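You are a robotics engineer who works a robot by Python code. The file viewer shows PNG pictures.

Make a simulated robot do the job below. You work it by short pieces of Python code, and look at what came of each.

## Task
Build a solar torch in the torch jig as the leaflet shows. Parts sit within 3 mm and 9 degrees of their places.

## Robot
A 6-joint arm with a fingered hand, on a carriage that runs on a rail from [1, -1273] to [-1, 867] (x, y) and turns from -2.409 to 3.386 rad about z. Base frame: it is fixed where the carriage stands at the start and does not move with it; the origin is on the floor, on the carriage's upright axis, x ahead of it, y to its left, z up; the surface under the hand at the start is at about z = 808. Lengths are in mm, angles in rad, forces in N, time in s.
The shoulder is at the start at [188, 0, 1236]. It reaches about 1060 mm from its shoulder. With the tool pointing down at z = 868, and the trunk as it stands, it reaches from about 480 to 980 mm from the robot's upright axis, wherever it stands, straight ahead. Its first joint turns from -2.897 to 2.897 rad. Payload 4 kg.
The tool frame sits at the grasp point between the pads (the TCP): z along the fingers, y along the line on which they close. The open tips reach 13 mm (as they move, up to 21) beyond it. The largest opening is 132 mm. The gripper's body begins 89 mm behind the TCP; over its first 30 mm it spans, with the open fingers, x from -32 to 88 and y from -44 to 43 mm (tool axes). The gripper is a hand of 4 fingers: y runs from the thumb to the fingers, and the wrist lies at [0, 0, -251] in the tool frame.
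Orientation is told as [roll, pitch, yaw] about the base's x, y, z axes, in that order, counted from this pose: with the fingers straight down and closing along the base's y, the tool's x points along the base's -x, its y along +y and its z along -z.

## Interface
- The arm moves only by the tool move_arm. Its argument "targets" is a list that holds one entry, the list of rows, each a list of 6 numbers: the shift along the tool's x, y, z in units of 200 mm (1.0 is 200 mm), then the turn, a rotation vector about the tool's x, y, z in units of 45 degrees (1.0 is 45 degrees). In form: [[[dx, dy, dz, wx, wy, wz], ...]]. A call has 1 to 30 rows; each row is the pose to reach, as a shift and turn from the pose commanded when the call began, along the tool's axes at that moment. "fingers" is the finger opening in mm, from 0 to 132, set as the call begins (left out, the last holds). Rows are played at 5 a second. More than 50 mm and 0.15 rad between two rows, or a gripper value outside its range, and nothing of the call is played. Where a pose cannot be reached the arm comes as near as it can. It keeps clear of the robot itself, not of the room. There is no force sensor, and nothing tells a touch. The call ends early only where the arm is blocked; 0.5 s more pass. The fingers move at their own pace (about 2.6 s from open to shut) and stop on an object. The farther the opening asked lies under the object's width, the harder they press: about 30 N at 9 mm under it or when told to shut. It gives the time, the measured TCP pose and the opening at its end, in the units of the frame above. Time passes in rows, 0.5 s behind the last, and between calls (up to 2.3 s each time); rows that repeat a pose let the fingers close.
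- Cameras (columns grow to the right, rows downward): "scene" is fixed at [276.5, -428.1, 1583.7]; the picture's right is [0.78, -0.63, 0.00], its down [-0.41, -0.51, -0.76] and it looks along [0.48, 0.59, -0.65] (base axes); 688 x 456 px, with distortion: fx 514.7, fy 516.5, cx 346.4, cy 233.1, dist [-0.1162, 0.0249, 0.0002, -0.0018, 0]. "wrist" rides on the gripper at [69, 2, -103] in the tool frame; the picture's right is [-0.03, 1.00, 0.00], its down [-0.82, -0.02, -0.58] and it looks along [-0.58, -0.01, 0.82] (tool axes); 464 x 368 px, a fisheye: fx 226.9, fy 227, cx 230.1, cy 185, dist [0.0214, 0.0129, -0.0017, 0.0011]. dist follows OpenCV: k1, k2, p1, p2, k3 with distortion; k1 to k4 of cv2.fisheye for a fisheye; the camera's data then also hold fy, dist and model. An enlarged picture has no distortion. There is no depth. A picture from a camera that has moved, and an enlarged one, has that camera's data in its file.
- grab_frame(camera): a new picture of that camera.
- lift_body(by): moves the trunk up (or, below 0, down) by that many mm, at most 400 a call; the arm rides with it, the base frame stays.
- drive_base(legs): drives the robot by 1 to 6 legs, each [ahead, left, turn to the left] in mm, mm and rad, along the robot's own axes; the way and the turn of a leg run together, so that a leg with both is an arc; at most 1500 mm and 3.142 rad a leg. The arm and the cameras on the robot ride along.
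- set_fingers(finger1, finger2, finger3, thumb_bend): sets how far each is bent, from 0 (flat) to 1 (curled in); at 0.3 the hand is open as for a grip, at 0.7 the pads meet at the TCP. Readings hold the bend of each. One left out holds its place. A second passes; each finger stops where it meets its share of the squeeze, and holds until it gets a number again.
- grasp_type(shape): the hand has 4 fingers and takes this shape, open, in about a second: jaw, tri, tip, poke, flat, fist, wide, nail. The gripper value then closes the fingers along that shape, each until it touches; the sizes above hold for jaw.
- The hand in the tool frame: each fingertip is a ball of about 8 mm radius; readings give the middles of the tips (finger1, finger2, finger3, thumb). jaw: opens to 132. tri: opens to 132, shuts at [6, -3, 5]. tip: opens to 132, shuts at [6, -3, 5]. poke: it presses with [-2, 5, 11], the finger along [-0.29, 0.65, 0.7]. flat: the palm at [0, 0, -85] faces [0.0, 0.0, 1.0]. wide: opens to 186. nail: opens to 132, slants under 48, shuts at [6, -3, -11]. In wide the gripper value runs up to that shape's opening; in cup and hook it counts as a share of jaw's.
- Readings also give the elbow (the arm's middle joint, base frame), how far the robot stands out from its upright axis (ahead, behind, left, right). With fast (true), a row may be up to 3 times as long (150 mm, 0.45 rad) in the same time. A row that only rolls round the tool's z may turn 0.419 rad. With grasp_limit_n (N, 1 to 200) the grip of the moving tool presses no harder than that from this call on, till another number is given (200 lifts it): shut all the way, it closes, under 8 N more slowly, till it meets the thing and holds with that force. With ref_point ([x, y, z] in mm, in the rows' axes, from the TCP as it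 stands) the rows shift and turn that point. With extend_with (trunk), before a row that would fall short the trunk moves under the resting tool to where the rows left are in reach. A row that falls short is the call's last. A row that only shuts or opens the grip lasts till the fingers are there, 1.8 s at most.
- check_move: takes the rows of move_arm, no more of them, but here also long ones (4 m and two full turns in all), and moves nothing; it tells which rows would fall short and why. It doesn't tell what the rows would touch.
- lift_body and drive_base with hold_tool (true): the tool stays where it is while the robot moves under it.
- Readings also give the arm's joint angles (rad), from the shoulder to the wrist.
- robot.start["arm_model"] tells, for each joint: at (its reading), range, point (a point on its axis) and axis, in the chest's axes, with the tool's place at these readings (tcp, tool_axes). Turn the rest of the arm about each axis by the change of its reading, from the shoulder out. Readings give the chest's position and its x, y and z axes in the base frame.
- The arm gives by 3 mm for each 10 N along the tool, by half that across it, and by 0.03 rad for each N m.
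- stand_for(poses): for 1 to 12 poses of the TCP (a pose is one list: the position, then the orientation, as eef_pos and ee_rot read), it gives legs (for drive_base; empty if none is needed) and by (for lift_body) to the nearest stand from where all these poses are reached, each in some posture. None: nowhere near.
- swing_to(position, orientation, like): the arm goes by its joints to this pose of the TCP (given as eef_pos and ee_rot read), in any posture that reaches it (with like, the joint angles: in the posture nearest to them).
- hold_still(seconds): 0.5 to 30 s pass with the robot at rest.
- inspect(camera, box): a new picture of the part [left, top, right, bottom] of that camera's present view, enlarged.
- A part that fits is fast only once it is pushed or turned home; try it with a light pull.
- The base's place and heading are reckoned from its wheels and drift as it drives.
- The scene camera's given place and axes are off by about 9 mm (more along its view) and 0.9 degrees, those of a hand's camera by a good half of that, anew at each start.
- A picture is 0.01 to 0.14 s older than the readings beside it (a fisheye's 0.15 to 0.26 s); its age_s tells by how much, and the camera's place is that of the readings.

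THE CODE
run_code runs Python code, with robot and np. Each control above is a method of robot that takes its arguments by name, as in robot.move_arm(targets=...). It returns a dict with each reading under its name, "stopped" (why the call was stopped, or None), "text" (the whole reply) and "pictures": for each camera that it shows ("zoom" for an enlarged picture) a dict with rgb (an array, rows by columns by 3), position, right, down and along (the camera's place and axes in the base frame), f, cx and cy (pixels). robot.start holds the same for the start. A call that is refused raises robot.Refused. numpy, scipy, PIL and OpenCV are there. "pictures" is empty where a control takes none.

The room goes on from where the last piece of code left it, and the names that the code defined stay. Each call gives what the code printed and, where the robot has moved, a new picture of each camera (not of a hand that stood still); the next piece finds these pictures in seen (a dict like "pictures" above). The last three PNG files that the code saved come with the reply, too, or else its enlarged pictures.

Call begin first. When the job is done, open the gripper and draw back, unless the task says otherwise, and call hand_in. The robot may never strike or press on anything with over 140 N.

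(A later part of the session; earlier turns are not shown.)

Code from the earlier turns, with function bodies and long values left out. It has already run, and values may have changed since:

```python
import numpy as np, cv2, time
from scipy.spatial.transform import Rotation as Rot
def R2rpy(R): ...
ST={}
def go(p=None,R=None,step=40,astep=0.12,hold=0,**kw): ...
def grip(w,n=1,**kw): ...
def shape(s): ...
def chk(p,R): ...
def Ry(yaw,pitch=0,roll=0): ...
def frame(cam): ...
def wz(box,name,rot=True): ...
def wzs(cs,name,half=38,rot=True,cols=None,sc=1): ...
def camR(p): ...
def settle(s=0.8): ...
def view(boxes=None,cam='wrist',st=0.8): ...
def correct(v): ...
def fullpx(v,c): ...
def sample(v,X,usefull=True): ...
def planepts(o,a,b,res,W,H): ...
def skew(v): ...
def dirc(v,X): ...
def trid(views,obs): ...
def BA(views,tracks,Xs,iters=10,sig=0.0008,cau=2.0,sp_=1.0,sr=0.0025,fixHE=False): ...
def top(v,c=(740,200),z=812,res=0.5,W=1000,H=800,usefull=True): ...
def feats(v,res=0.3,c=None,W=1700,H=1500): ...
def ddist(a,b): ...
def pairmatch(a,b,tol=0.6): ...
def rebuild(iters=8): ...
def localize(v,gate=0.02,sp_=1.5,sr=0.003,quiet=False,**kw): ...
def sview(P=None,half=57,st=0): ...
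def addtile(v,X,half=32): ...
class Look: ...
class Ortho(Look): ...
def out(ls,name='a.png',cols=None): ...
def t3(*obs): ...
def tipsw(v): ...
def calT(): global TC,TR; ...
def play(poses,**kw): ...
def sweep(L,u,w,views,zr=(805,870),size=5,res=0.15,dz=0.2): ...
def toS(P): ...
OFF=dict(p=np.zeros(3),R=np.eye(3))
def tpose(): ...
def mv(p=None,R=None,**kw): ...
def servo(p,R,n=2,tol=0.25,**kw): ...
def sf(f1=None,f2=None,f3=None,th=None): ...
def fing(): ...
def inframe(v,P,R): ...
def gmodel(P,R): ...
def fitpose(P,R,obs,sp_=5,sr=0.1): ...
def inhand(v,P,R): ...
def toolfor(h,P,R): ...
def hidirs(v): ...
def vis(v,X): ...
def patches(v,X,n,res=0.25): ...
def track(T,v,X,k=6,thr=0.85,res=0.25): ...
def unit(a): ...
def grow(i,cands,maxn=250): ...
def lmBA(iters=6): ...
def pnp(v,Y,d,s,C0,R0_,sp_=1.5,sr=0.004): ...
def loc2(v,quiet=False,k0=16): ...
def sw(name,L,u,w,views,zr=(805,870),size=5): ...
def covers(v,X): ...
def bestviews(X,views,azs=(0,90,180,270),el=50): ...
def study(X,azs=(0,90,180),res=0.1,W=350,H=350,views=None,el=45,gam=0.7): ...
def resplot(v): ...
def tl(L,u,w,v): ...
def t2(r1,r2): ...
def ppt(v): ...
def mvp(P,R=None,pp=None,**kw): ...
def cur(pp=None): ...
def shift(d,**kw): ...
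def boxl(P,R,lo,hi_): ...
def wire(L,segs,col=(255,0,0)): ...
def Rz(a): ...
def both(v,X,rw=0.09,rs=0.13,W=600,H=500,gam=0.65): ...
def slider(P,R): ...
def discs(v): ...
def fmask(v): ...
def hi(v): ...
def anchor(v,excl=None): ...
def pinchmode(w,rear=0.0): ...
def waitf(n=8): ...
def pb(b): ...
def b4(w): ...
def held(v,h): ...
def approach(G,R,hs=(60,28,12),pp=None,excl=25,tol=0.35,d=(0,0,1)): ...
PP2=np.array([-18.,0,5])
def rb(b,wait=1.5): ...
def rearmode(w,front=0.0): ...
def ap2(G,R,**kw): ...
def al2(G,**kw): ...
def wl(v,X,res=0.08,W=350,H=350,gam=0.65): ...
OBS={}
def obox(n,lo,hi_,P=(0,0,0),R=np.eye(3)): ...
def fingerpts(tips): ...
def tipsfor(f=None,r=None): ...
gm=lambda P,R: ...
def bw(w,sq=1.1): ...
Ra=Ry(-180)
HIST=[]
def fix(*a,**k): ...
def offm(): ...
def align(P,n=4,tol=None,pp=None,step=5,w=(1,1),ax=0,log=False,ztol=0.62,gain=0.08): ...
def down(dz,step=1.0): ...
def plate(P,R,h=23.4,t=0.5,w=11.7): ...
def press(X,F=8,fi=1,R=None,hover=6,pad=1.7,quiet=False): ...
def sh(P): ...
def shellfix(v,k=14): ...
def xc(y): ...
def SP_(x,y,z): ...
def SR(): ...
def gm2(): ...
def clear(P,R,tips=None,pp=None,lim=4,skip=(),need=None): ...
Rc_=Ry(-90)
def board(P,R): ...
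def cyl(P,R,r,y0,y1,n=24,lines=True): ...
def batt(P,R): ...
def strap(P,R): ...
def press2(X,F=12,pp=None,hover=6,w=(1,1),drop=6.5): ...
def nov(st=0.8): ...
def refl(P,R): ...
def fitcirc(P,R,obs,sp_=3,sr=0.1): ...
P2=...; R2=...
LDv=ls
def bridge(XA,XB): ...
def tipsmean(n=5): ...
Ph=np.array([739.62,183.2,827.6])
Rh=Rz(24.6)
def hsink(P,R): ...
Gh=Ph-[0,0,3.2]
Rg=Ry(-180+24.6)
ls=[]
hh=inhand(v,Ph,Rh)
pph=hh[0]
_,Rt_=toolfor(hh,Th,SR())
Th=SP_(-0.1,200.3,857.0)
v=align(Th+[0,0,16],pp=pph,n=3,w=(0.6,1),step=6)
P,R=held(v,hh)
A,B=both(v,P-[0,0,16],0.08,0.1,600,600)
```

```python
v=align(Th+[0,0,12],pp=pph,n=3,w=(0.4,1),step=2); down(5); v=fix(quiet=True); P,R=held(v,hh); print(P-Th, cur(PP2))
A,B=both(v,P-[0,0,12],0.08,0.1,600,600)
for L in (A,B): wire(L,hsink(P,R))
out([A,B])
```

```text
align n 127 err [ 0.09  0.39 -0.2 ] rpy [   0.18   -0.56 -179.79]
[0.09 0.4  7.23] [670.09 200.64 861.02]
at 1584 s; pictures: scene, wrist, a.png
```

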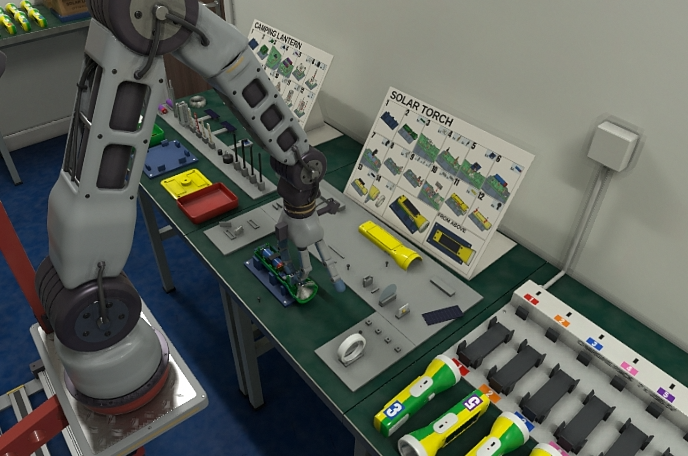

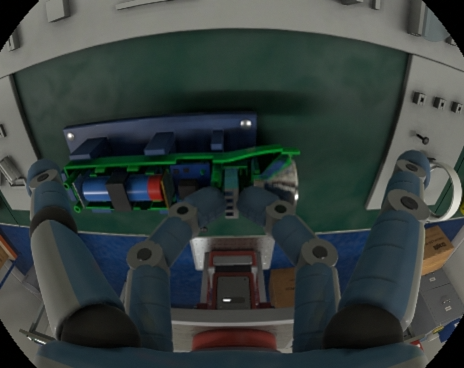

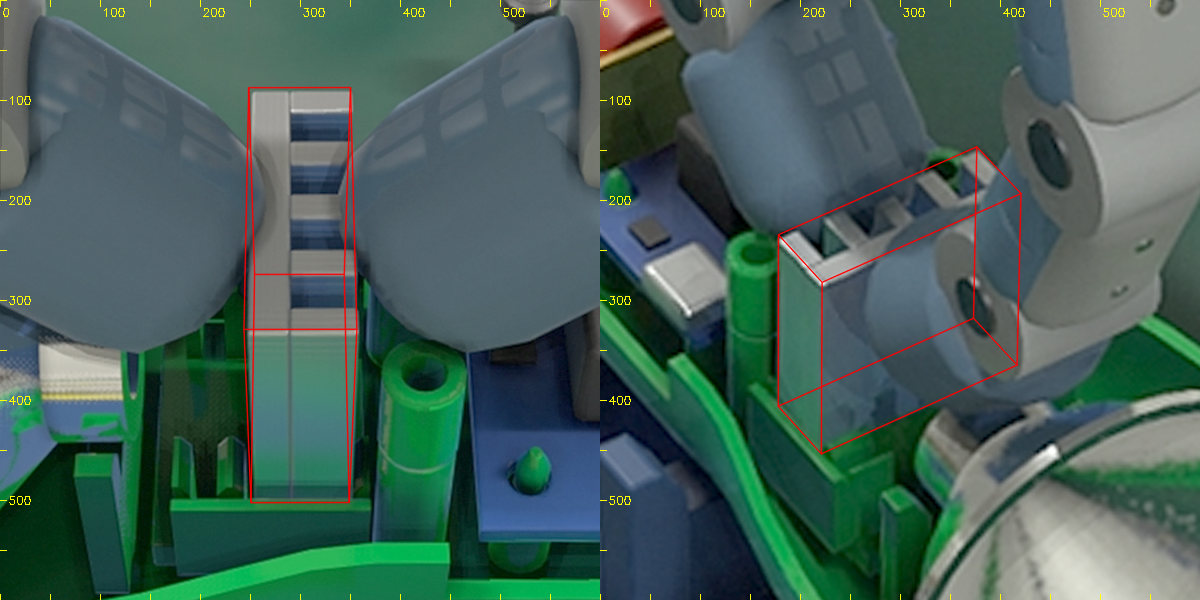

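```python
down(1); rb(0.667); v=fix(quiet=True); A=wire(wl(v,Th-[0,0,8],0.08,450,550),hsink(Th,SR()))
shift([0,0,25],step=5); v=fix(quiet=True); shellfix(v); Th=SP_(-0.1,200.3,857.0)
B,C=both(v,Th-[0,0,8],0.08,0.1,450,550)
for L in (B,C): wire(L,hsink(Th,SR())); wire(L,refl(P2,R2),(0,255,255))
out([A,B,C])
```

```text
tips [[17.3, 100.5, -10.3], [-17.9, 15.2, 5.7], [-18.0, -14.9, 5.1], [17.4, -103.4, -12.9]] bend [0.02, 0.66, 0.66, 0.18] open 188.9
shell: too few 1
at 1590 s; pictures: scene, wrist, a.png
```

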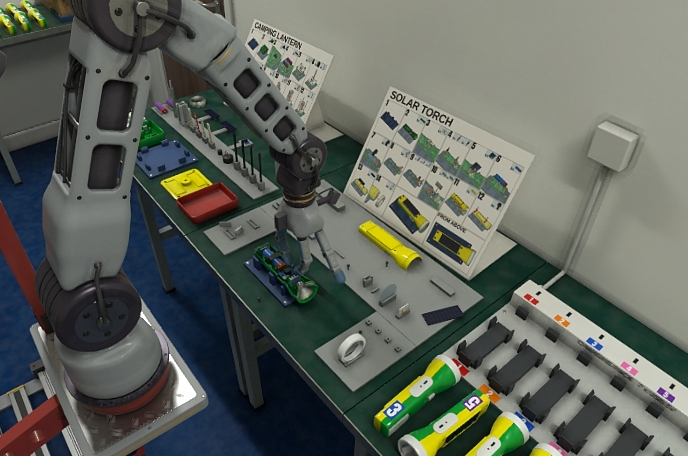

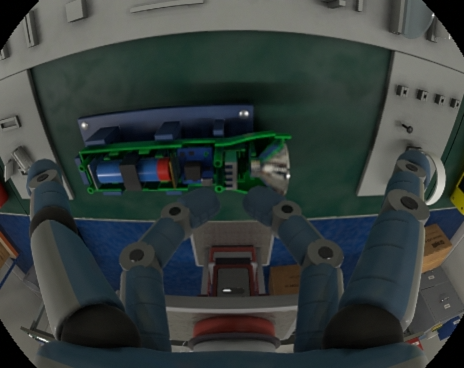

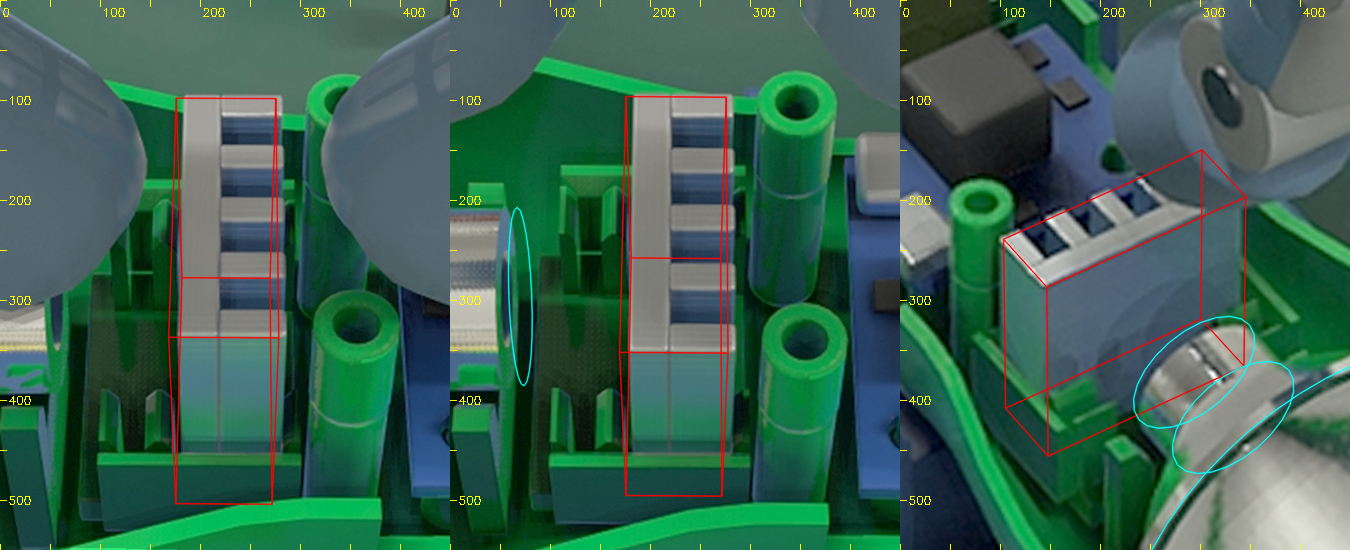

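```python
libV='''
def bpress(XA,XB,F=14,hover=8,look=None,dz=0):
    M,R,w=bridge(XA,XB); c=cur(PP2); mvp([M[0],M[1],max(c[2],M[2]+30)],R,pp=PP2,step=15)
    b=0.7-w/335.; rb(b,1.0); waitf(); t=np.array(ST['r']['fingertips']); e=t[1,1]-t[2,1]-16-w
    if abs(e)>3.4: rb(b+e/335.,1.0); waitf()
    clear(M+[0,0,6.5],R,pp=PP2,lim=2)
    v=align(M+[0,0,6.5+hover],pp=PP2,n=3,step=8); c=ST['cp'].copy(); o=dict(OFF); n=len(HIST)
    down(cur(PP2)[2]-M[2]-6.5+0.3*F+dz,step=1.5); v=fix(quiet=True); print('top %.1f give %.1f'%(cur(PP2)[2]-6.5-M[2],v['tp'][2]-v['cp'][2]-o['p'][2]),np.degrees(R2rpy(v['tR'])))
    r=look(v) if look else None
    go(c,step=2); OFF.update(o); del HIST[n:]; return r
'''
exec(libV); open('lib.py','a').write(libV)
obox('hsink',(658.3,196,833),(682,204.5,857.2))
r=bpress(SP_(0,199.5,857.2),SP_(0,278,857.2),16,look=lambda v:both(v,Th-[0,6,8],0.1,0.13,600,500))
for L in r: wire(L,hsink(Th,SR()))
out(r)
```

```text
tips [[17.3, 100.5, -10.3], [-18.8, 28.2, 4.6], [-17.6, -32.6, 6.1], [17.8, -103.6, -12.2]] bend [0.02, 0.58, 0.55, 0.14] open 189.3
clear: ['sh_batt-f3tip 1.3', 'sh_strap-f3tip -1.9', 'hsink-f2tip -1.5']
align n 142 err [0.5  0.02 0.33] rpy [  0.21   0.13 179.75]
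top -0.6 give 4.1 [  0.21  -0.04 179.77]
at 1603 s; pictures: scene, wrist, a.png
```

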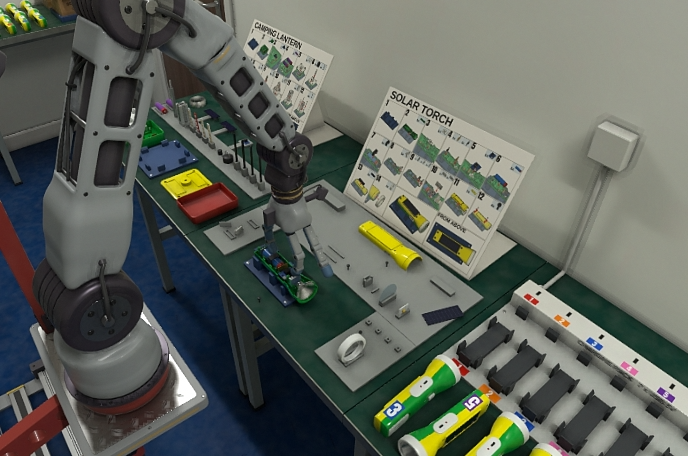

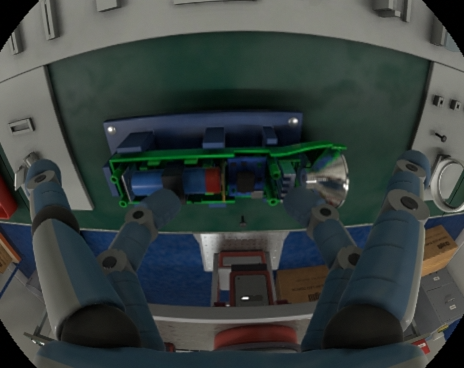

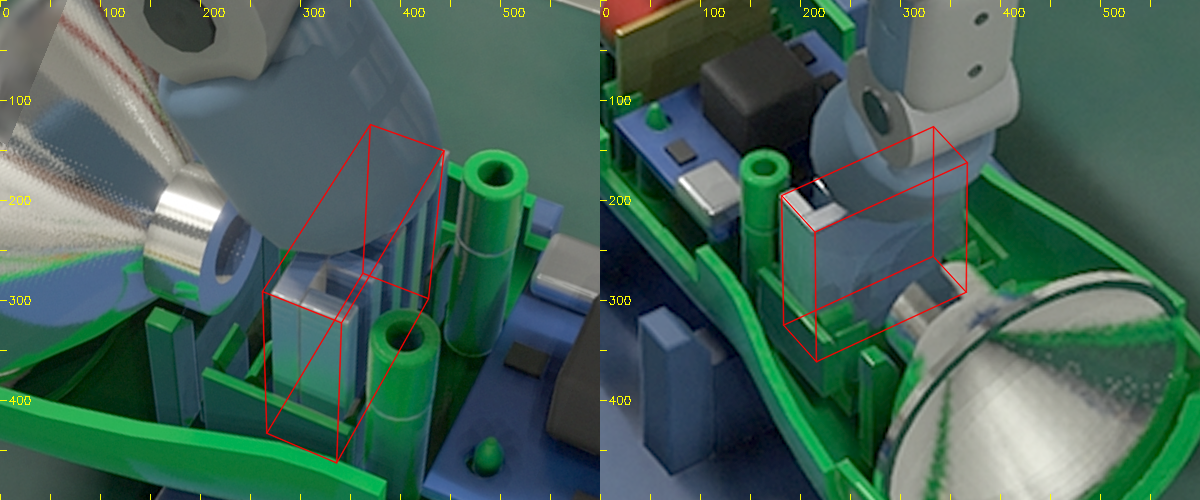

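```python
shift([0,0,45],step=15); mvp(SP_(0,150,915),Rc_,pp=PP2); v=fix(); shellfix(v); Pt=SP_(0,164.4,845.4)
addtile(v,Pt+[0,15,0],60); A=Ortho(v,Pt+[0,18,0],0.1,650,650,a=(1,0,0),b=(0,-1,0),gam=0.65); wire(A,refl(P2,R2)); A.dots(gm2(),(0,255,255))
Pl=np.array([803.4,18.3,833.8]); Rl=np.eye(3)
def led(P,R): return boxl(P,R,(-11.9,-0.8,-24),(11.9,0.8,0))
mvp([780,60,915],Rc_,pp=PP2); mvp(Pl+[0,0,50],Rc_,pp=PP2); rb(bw(23.8)-0.035); waitf(); v=fix()
B,C=both(v,Pl-[0,0,8],0.08,0.09,450,450)
for L in (B,C): wire(L,led(Pl,Rl))
out([A],'b.png'); out([B,C]+[wire(L.draw(),led(Pl,Rl)) for L in LDv[:4]],cols=3)
```

```text
loc 153/451 med 0.00048 sd 0.05 tool [670.53 168.26 919.49] [  0.01   0.2  -90.3 ] -cmd [-0.7   1.61 -1.79]
shell n 9 shift [ 0.96 -0.22] yaw 0.33 med 0.04
tips [[17.3, 100.5, -10.3], [-17.6, 25.6, 6.0], [-18.8, -25.8, 4.8], [17.9, -103.2, -12.9]] bend [0.02, 0.59, 0.59, 0.14] open 188.9
loc 145/354 med 0.00049 sd 0.04 tool [802.87  37.91 888.77] [ -0.31  -0.12 -89.82] -cmd [-1.23  3.22 -1.82]
at 1615 s; pictures: scene, wrist, b.png, a.png
```

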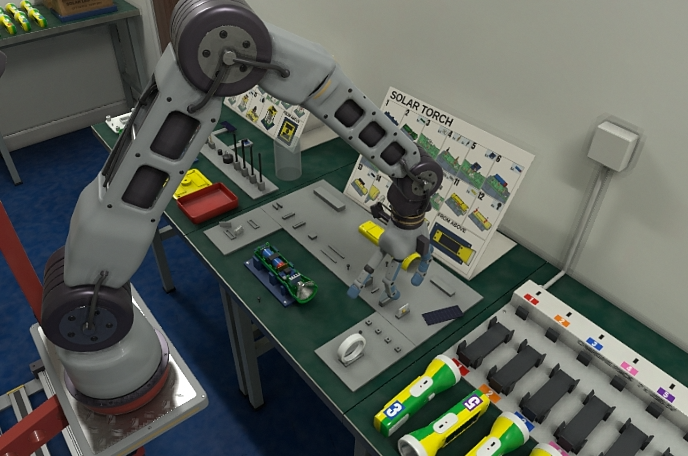

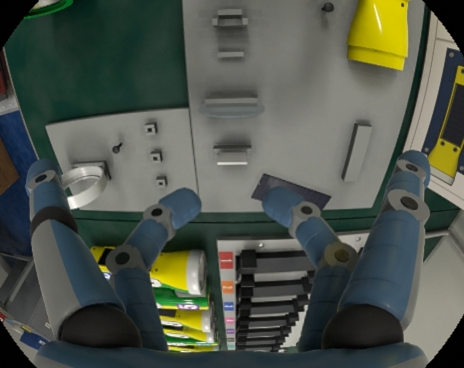

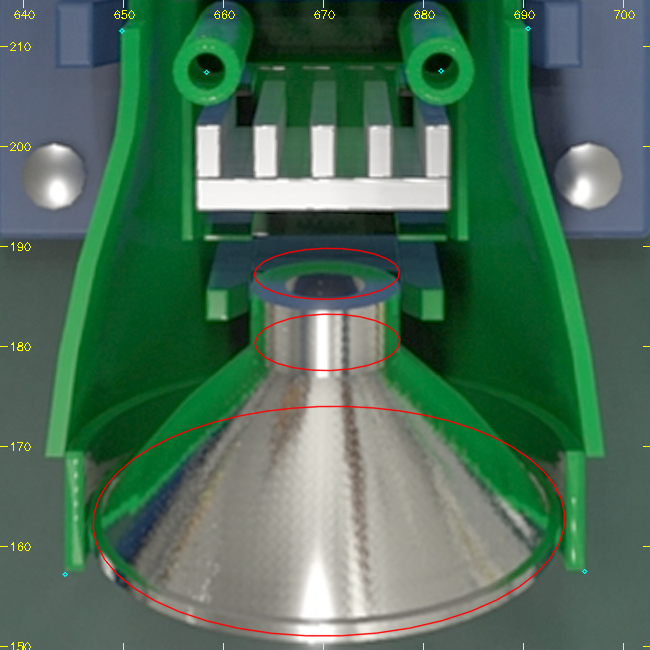

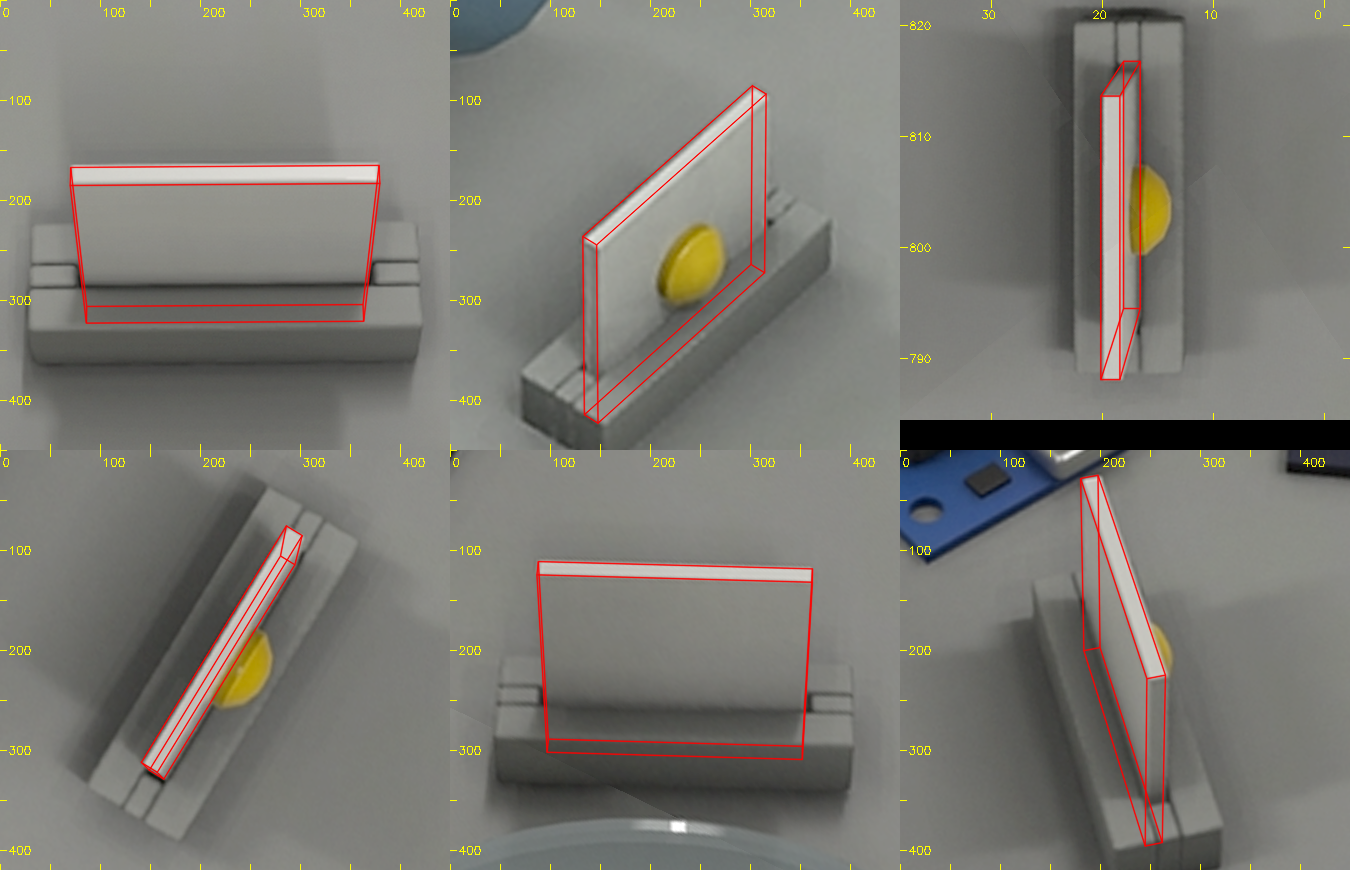

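```python
Gl=Pl+[0,-0.05,-3.8]
clear(Gl,Rc_,pp=PP2,skip=('led',),need=2)
anchor(v,(Gl,25)); v=ap2(Gl,Rc_,hs=(26,12)); v=al2(Gl,w=(0.35,1),step=3)
A,B=both(v,Gl,0.08,0.1)
for L in (A,B): wire(L,led(Pl,Rl))
out([A,B]); fing()
```

```text
clear: ok
align n 105 err [-0.11  0.39  0.5 ] rpy [  0.14   0.33 -89.81]
align n 86 err [ 0.02  0.32 -0.1 ] rpy [  0.15   0.35 -89.81]
tips [[17.3, 100.5, -10.3], [-17.6, 25.6, 6.0], [-18.8, -25.8, 4.8], [18.0, -103.6, -12.8]] bend [0.02, 0.59, 0.59, 0.14] open 188.9
at 1623 s; pictures: scene, wrist, a.png
```

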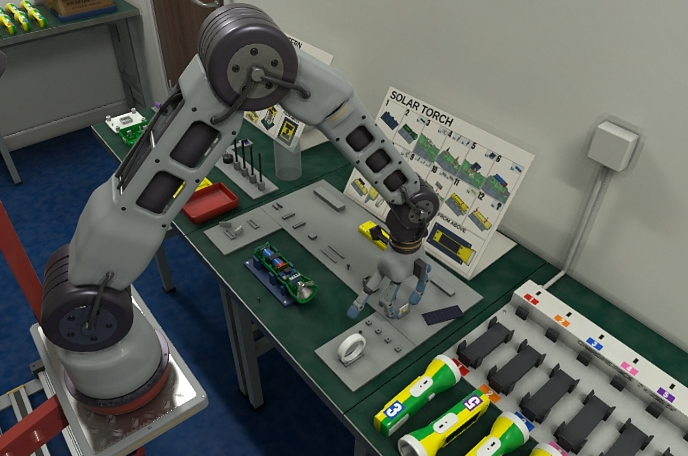

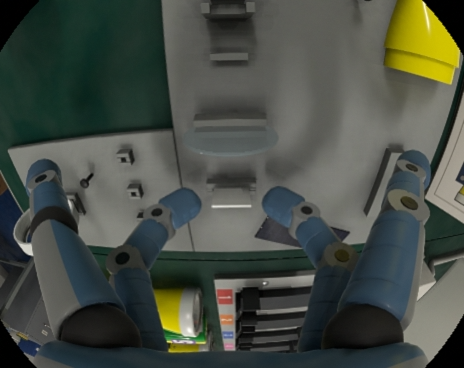

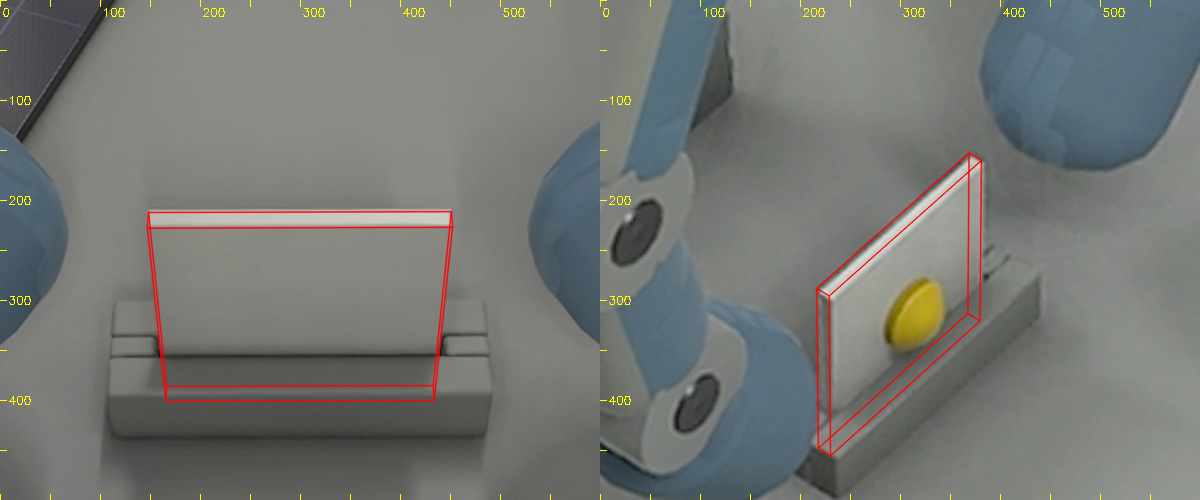

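```python
Pl=Pl+[0,-0.12,0]; Gl=Pl+[0,-0.15,-3.8]; v=al2(Gl,w=(0.2,1),step=2); ls=[]
for b in (0.615,0.630,0.643):
    rb(b); v=nov(0); ls.append(wire(wl(v,Gl,0.09,400,400),led(Pl,Rl)))
out(ls); out([wire(Look(sview([Pl]),Pl-[0,0,8],0.1,500,450),led(Pl,Rl))],'b.png')
```

```text
align n 75 err [ 0.78 -0.1  -0.14] rpy [  0.15   0.34 -89.81]
tips [[17.3, 100.5, -10.3], [-18.3, 22.8, 6.3], [-18.7, -22.5, 5.5], [18.2, -102.3, -13.0]] bend [0.02, 0.61, 0.61, 0.15] open 188.9
tips [[17.3, 100.5, -10.3], [-18.1, 19.8, 4.6], [-18.4, -19.8, 5.3], [18.2, -102.3, -13.0]] bend [0.02, 0.63, 0.63, 0.16] open 188.9
tips [[17.3, 100.5, -10.3], [-17.3, 19.1, 5.7], [-17.8, -18.0, 6.0], [18.2, -102.3, -13.0]] bend [0.02, 0.63, 0.63, 0.17] open 188.9
at 1631 s; pictures: scene, wrist, a.png, b.png
```

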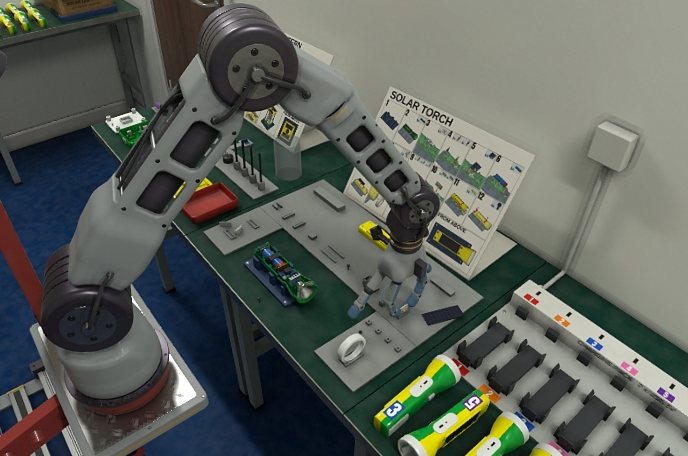

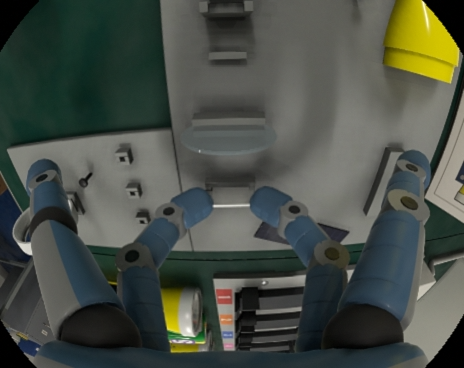

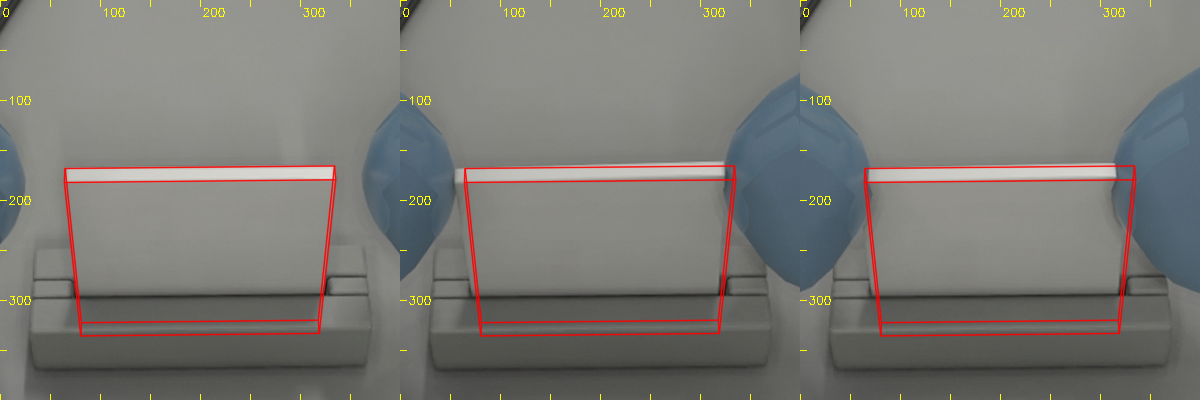

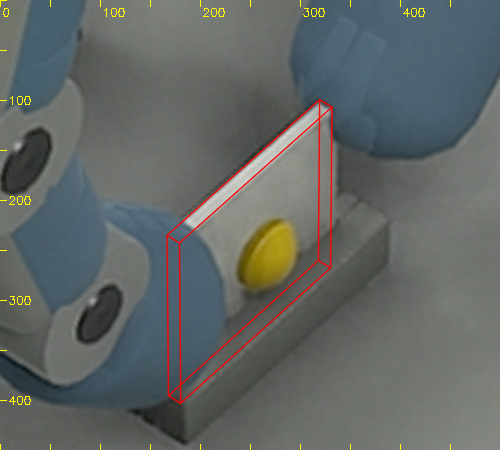

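```python
v=fix(quiet=True); hl=inhand(v,Pl+[0.7,0,0],Rl); shift([0,0,14],step=2); v=fix(quiet=True); P,R=held(v,hl)
A,B=both(v,P-[0,0,12],0.06,0.075,600,600)
for L in (A,B): wire(L,led(P,R))
out([A,B]); fing()
```

```text
tips [[17.3, 100.5, -10.3], [-17.3, 19.1, 5.7], [-17.8, -18.0, 6.0], [18.2, -102.3, -13.0]] bend [0.02, 0.63, 0.63, 0.17] open 188.9
at 1635 s; pictures: scene, wrist, a.png
```

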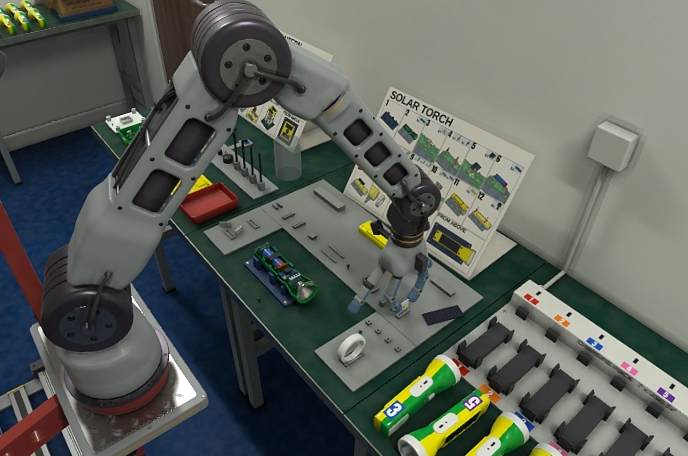

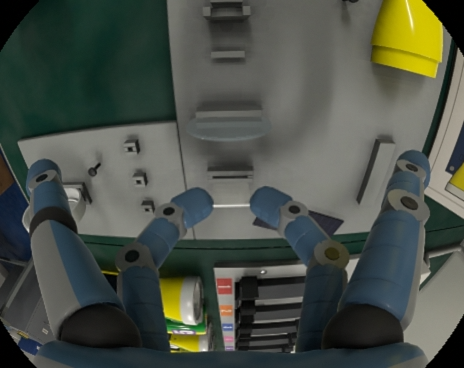

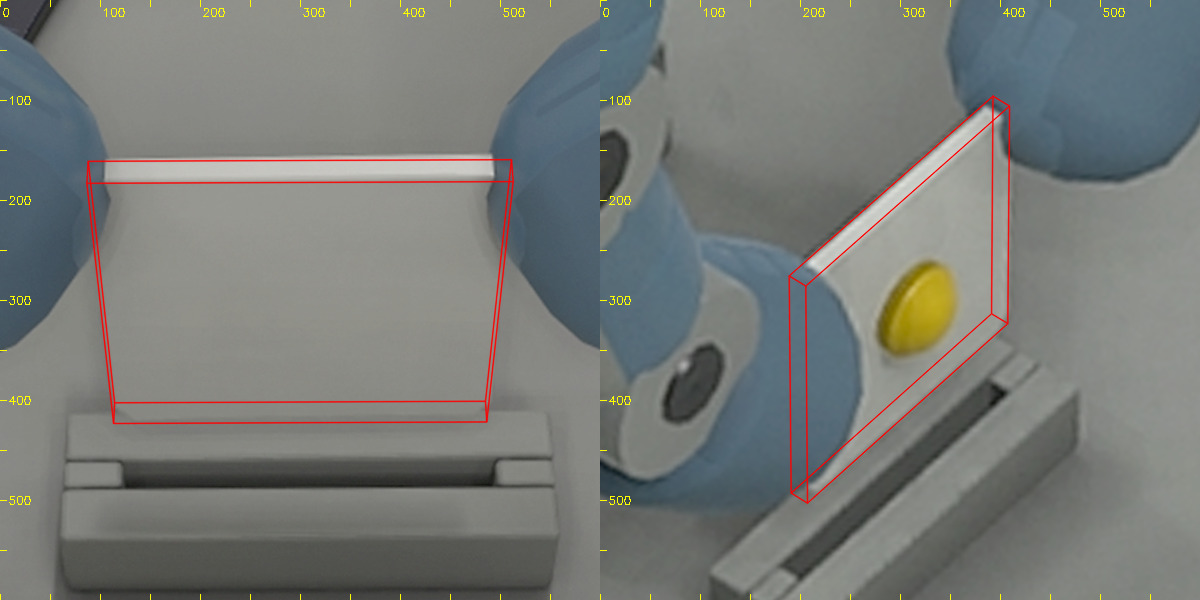

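```python
OBS.pop('led'); hl=inhand(v,P+[0,-0.12,0.1],R); ppl=hl[0]
Tl=SP_(-0.1,192.8,857.2); _,Rt_=toolfor(hl,Tl,SR()); print(np.degrees(R2rpy(Rt_)))
mvp(P+[0,0,60],pp=ppl,step=15); mvp(Tl+[0,0,50],Rt_,pp=ppl,step=20); v=fix(); shellfix(v); Tl=SP_(-0.1,192.8,857.2); anchor(v,(Tl,30))
v=align(Tl+[0,0,27],pp=ppl,n=3,w=(0.4,1),step=6); P,R=held(v,hl)
A,B=both(v,P-[0,0,20],0.08,0.1,600,600)
for L in (A,B): wire(L,led(P,R)); L.dots(gm2(),(0,255,255))
out([A,B]); print(np.degrees(Rot.from_matrix(R@SR().T).as_rotvec()),P+R@[0,0,-24]-Tl)
```

```text
[  0.16   0.37 -89.82]
loc 150/373 med 0.00047 sd 0.04 tool [671.63 208.33 907.23] [  0.08   0.25 -89.83] -cmd [-1.12  0.78 -2.21]
shell n 13 shift [ 0.97 -0.12] yaw 0.33 med 0.03
align n 133 err [ 0.46  0.2  -0.18] rpy [  0.11   0.23 -89.82]
[-0.15  0.05 -0.  ] [0.44 0.14 2.82]
at 1643 s; pictures: scene, wrist, a.png
```

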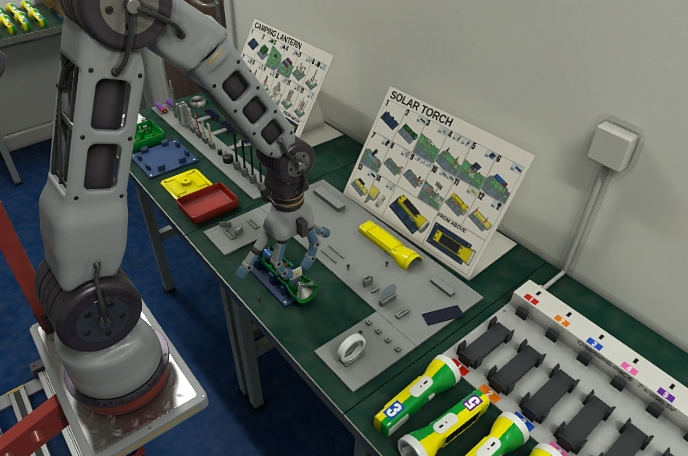

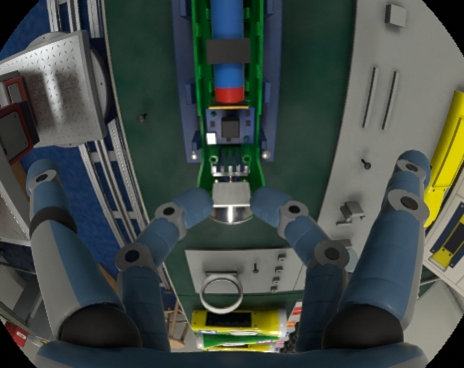

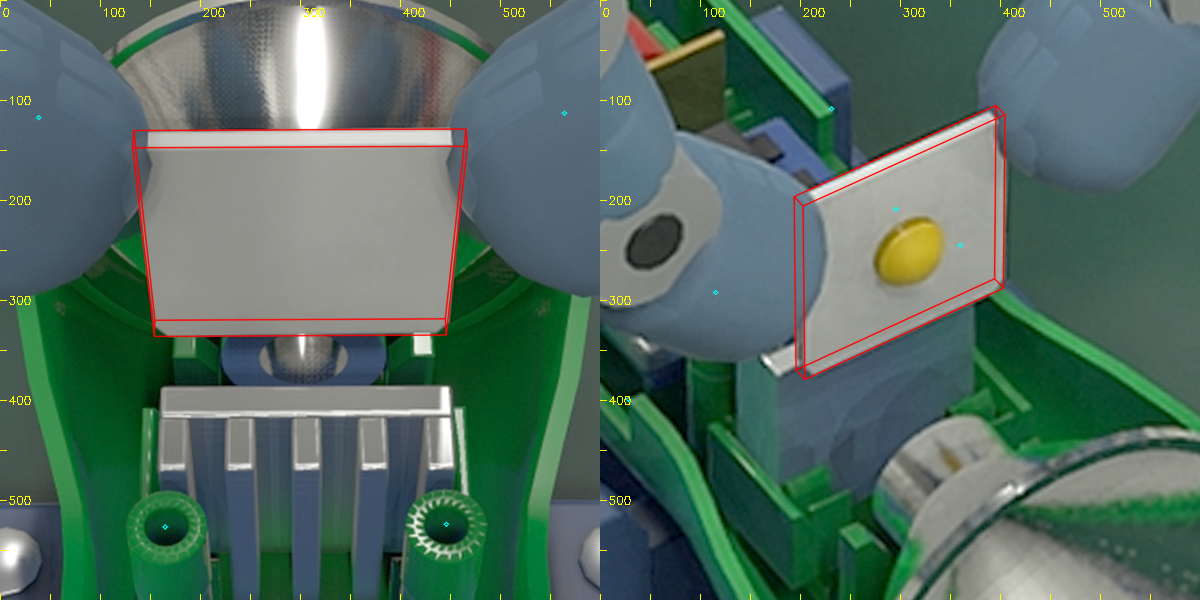

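```python
v=align(Tl+[0,0,12],pp=ppl,n=3,w=(0.4,1),step=3); P,R=held(v,hl); A=wire(Look(sview([P]),P-[0,0,16],0.08,450,550),led(P,R))
down(6); v=fix(quiet=True); P,R=held(v,hl); print(P-Tl)
B,C=both(v,P-[0,0,14],0.08,0.08,450,550)
for L in (B,C): wire(L,led(P,R))
out([A,B,C])
```

```text
align n 91 err [-0.52  0.05 -0.05] rpy [  0.12   0.22 -89.82]
[-0.48  0.04  6.61]
at 1648 s; pictures: scene, wrist, a.png
```

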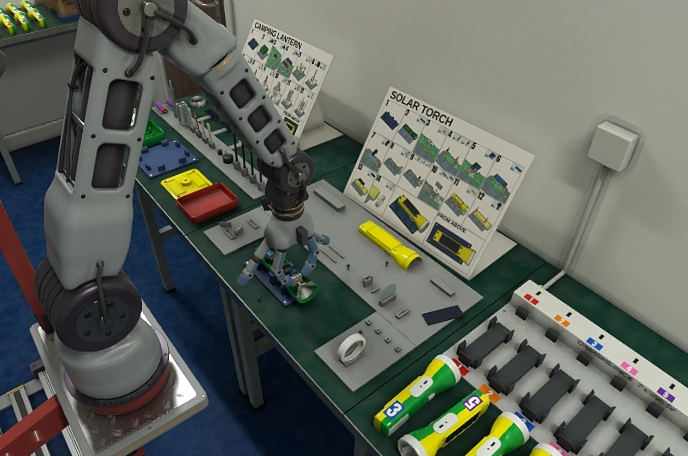

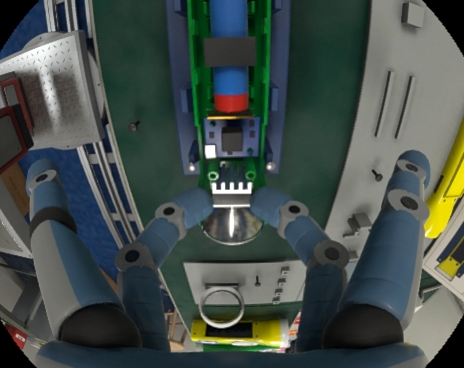

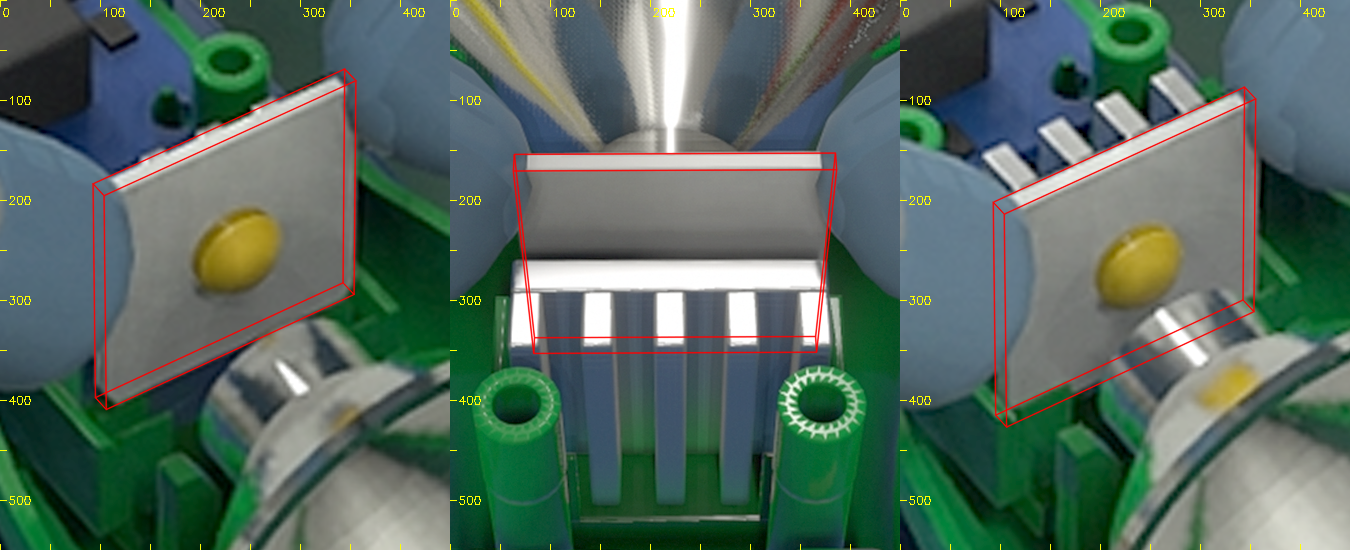

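```python
down(4); v=fix(quiet=True); P,R=held(v,hl); print(P-Tl); A=wire(Look(sview([P]),P-[0,0,12],0.08,450,550),led(P,R))
rb(0.605); shift([0,0,25],step=5); v=fix(quiet=True); shellfix(v); Tl=SP_(-0.1,192.8,857.2)
B,C=both(v,Tl-[0,0,8],0.08,0.08,450,550)
for L in (B,C): wire(L,led(Tl,SR()))
out([A,B,C])
```

```text
[-0.6   0.21  3.15]
tips [[17.3, 100.5, -10.3], [-17.5, 23.6, 6.3], [-17.6, -24.5, 4.7], [17.6, -104.3, -12.8]] bend [0.02, 0.6, 0.6, 0.15] open 189.1
shell n 11 shift [ 0.5  -0.07] yaw -0.12 med 0.03
at 1655 s; pictures: scene, wrist, a.png
```

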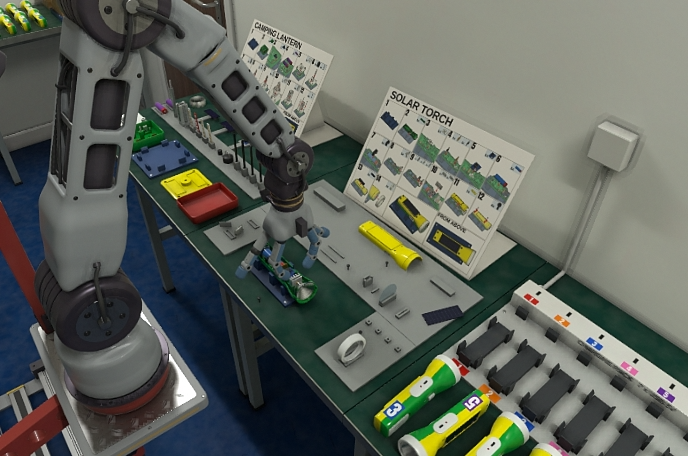

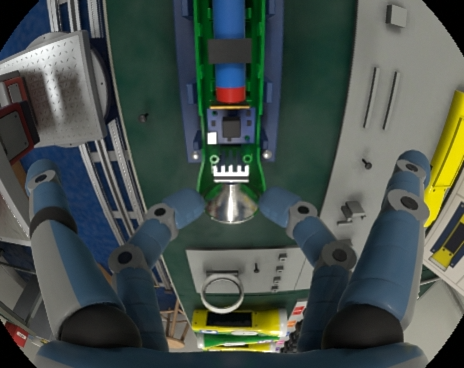

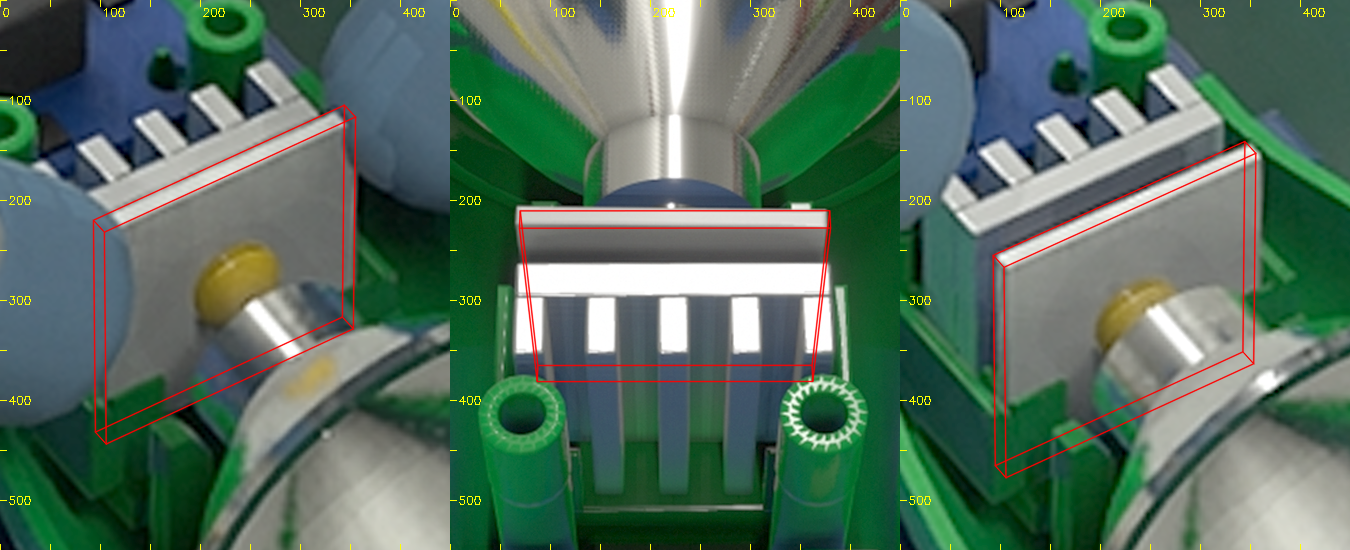

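```python
obox('ledin',(657.5,191.8,833),(681.5,193.6,857.2))
shift([0,0,22],step=10); mvp(SP_(0,235,905),Ra,pp=PP2)
bpress(SP_(0,192.6,857.2),SP_(0,278,857.2),14)
shift([0,0,35],step=15); mvp(SP_(0,120,905),Rc_,pp=PP2); rb(0.7-24/335.); waitf(); v=fix(); shellfix(v); Pt=SP_(0,164.4,845.4)
addtile(v,Pt+[0,12,0],55); A=Ortho(v,Pt+[0,16,0],0.1,650,600,a=(1,0,0),b=(0,-1,0),gam=0.65); B=Look(sview([Pt]),Pt+[0,10,0],0.11,700,600,gam=0.65)
for L in (A,B): wire(L,refl(Pt,SR()))
out([A,B]); print(v['C']-Pt)
```

```text
tips [[17.3, 100.5, -10.3], [-17.9, 41.1, 4.8], [-18.6, -41.2, 5.3], [17.6, -104.3, -12.8]] bend [0.02, 0.5, 0.5, 0.1] open 189.1
clear: ['sh_batt-f3tip 1.5', 'sh_strap-f3tip -1.7', 'hsink-f2tip -0.8', 'ledin-f2tip -1.4']
align n 150 err [-0.49  0.17  0.43] rpy [  0.03   0.03 179.2 ]
top -0.5 give 3.4 [  0.19  -0.2  179.2 ]
tips [[17.3, 100.5, -10.3], [-18.5, 21.8, 5.7], [-18.2, -25.1, 4.8], [17.7, -103.7, -12.5]] bend [0.02, 0.62, 0.6, 0.14] open 189.1
loc 99/388 med 0.00056 sd 0.05 tool [669.57 138.34 909.81] [  0.06  -0.2  -89.78] -cmd [-0.88  1.66 -1.87]
shell n 14 shift [ 0.46 -0.23] yaw -0.01 med 0.05
[  0.9   44.41 166.49]
at 1680 s; pictures: scene, wrist, a.png
```

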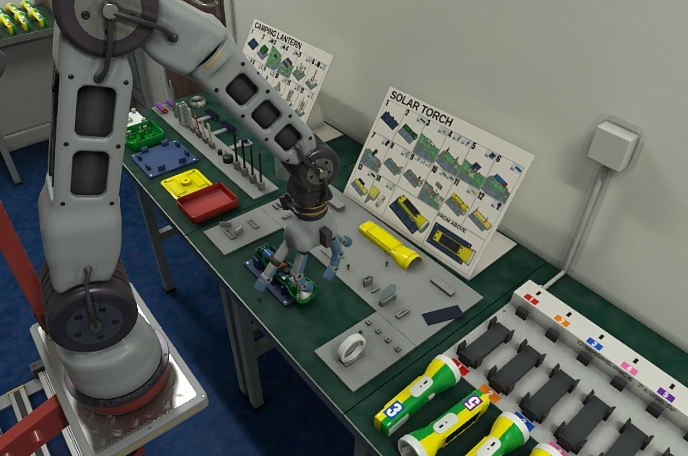

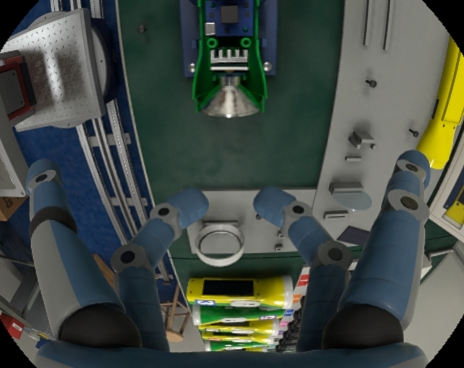

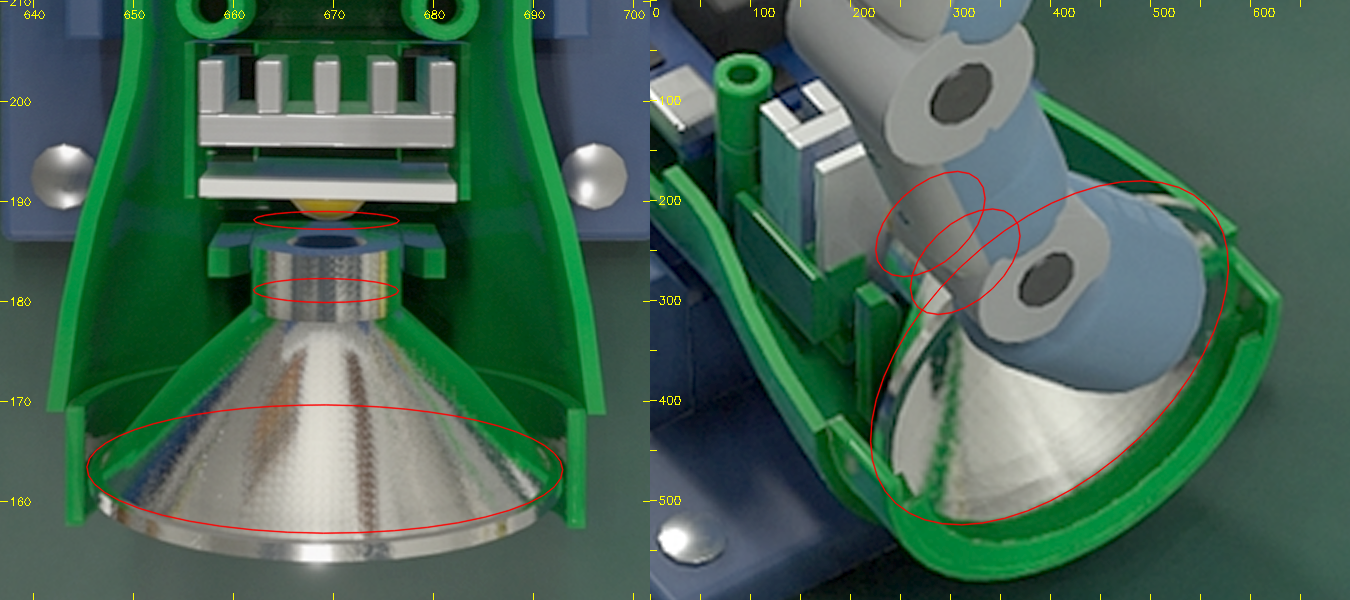

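```python
rb(0.7-24/335.); X0=SP_(0,151.5,855); clear(X0,Rc_,pp=PP2,lim=3)
v=align(X0+[0,0,25],pp=PP2,n=1,step=10); v=align(X0,pp=PP2,n=2,step=5); ls=[]
def neckview(v):
    addtile(v,Pt+[0,14,5],50); L=Ortho(v,Pt+[0,14,7],0.09,600,480,a=(1,0,0),b=(0,-1,0),gam=0.65); wire(L,refl(Pt,SR())); return L
ls.append(neckview(v))
for y in (154.6,155.6):
    v=align(SP_(0,y,855),pp=PP2,n=1,step=0.7,w=(0.4,1)); ls.append(neckview(v)); print(cur(PP2)-SP_(0,0,0))
out(ls+[wire(Look(sview([Pt]),Pt+[0,10,0],0.12,600,480,gam=0.65),refl(Pt,SR()))],cols=2)
```

```text
tips [[17.3, 100.5, -10.3], [-17.1, 21.4, 6.0], [-18.4, -22.7, 5.6], [17.7, -103.7, -12.5]] bend [0.02, 0.62, 0.62, 0.16] open 189.1
clear: ['sh_neck+-f2tip 2.2', 'reflector-f2tip 1.6']
align n 101 err [ 0.44 -0.07 -0.11] rpy [  0.05  -0.23 -89.79]
align n 74 err [ 0.01  0.48 -0.24] rpy [  0.06  -0.24 -89.79]
align n 76 err [-1.   -0.59 -0.23] rpy [  0.06  -0.24 -89.79]
[ -0.08 154.01 854.77]
align n 78 err [ 0.38  0.03 -0.16] rpy [  0.03  -0.24 -89.79]
[  1.3  155.63 854.84]
at 1692 s; pictures: scene, wrist, a.png
```

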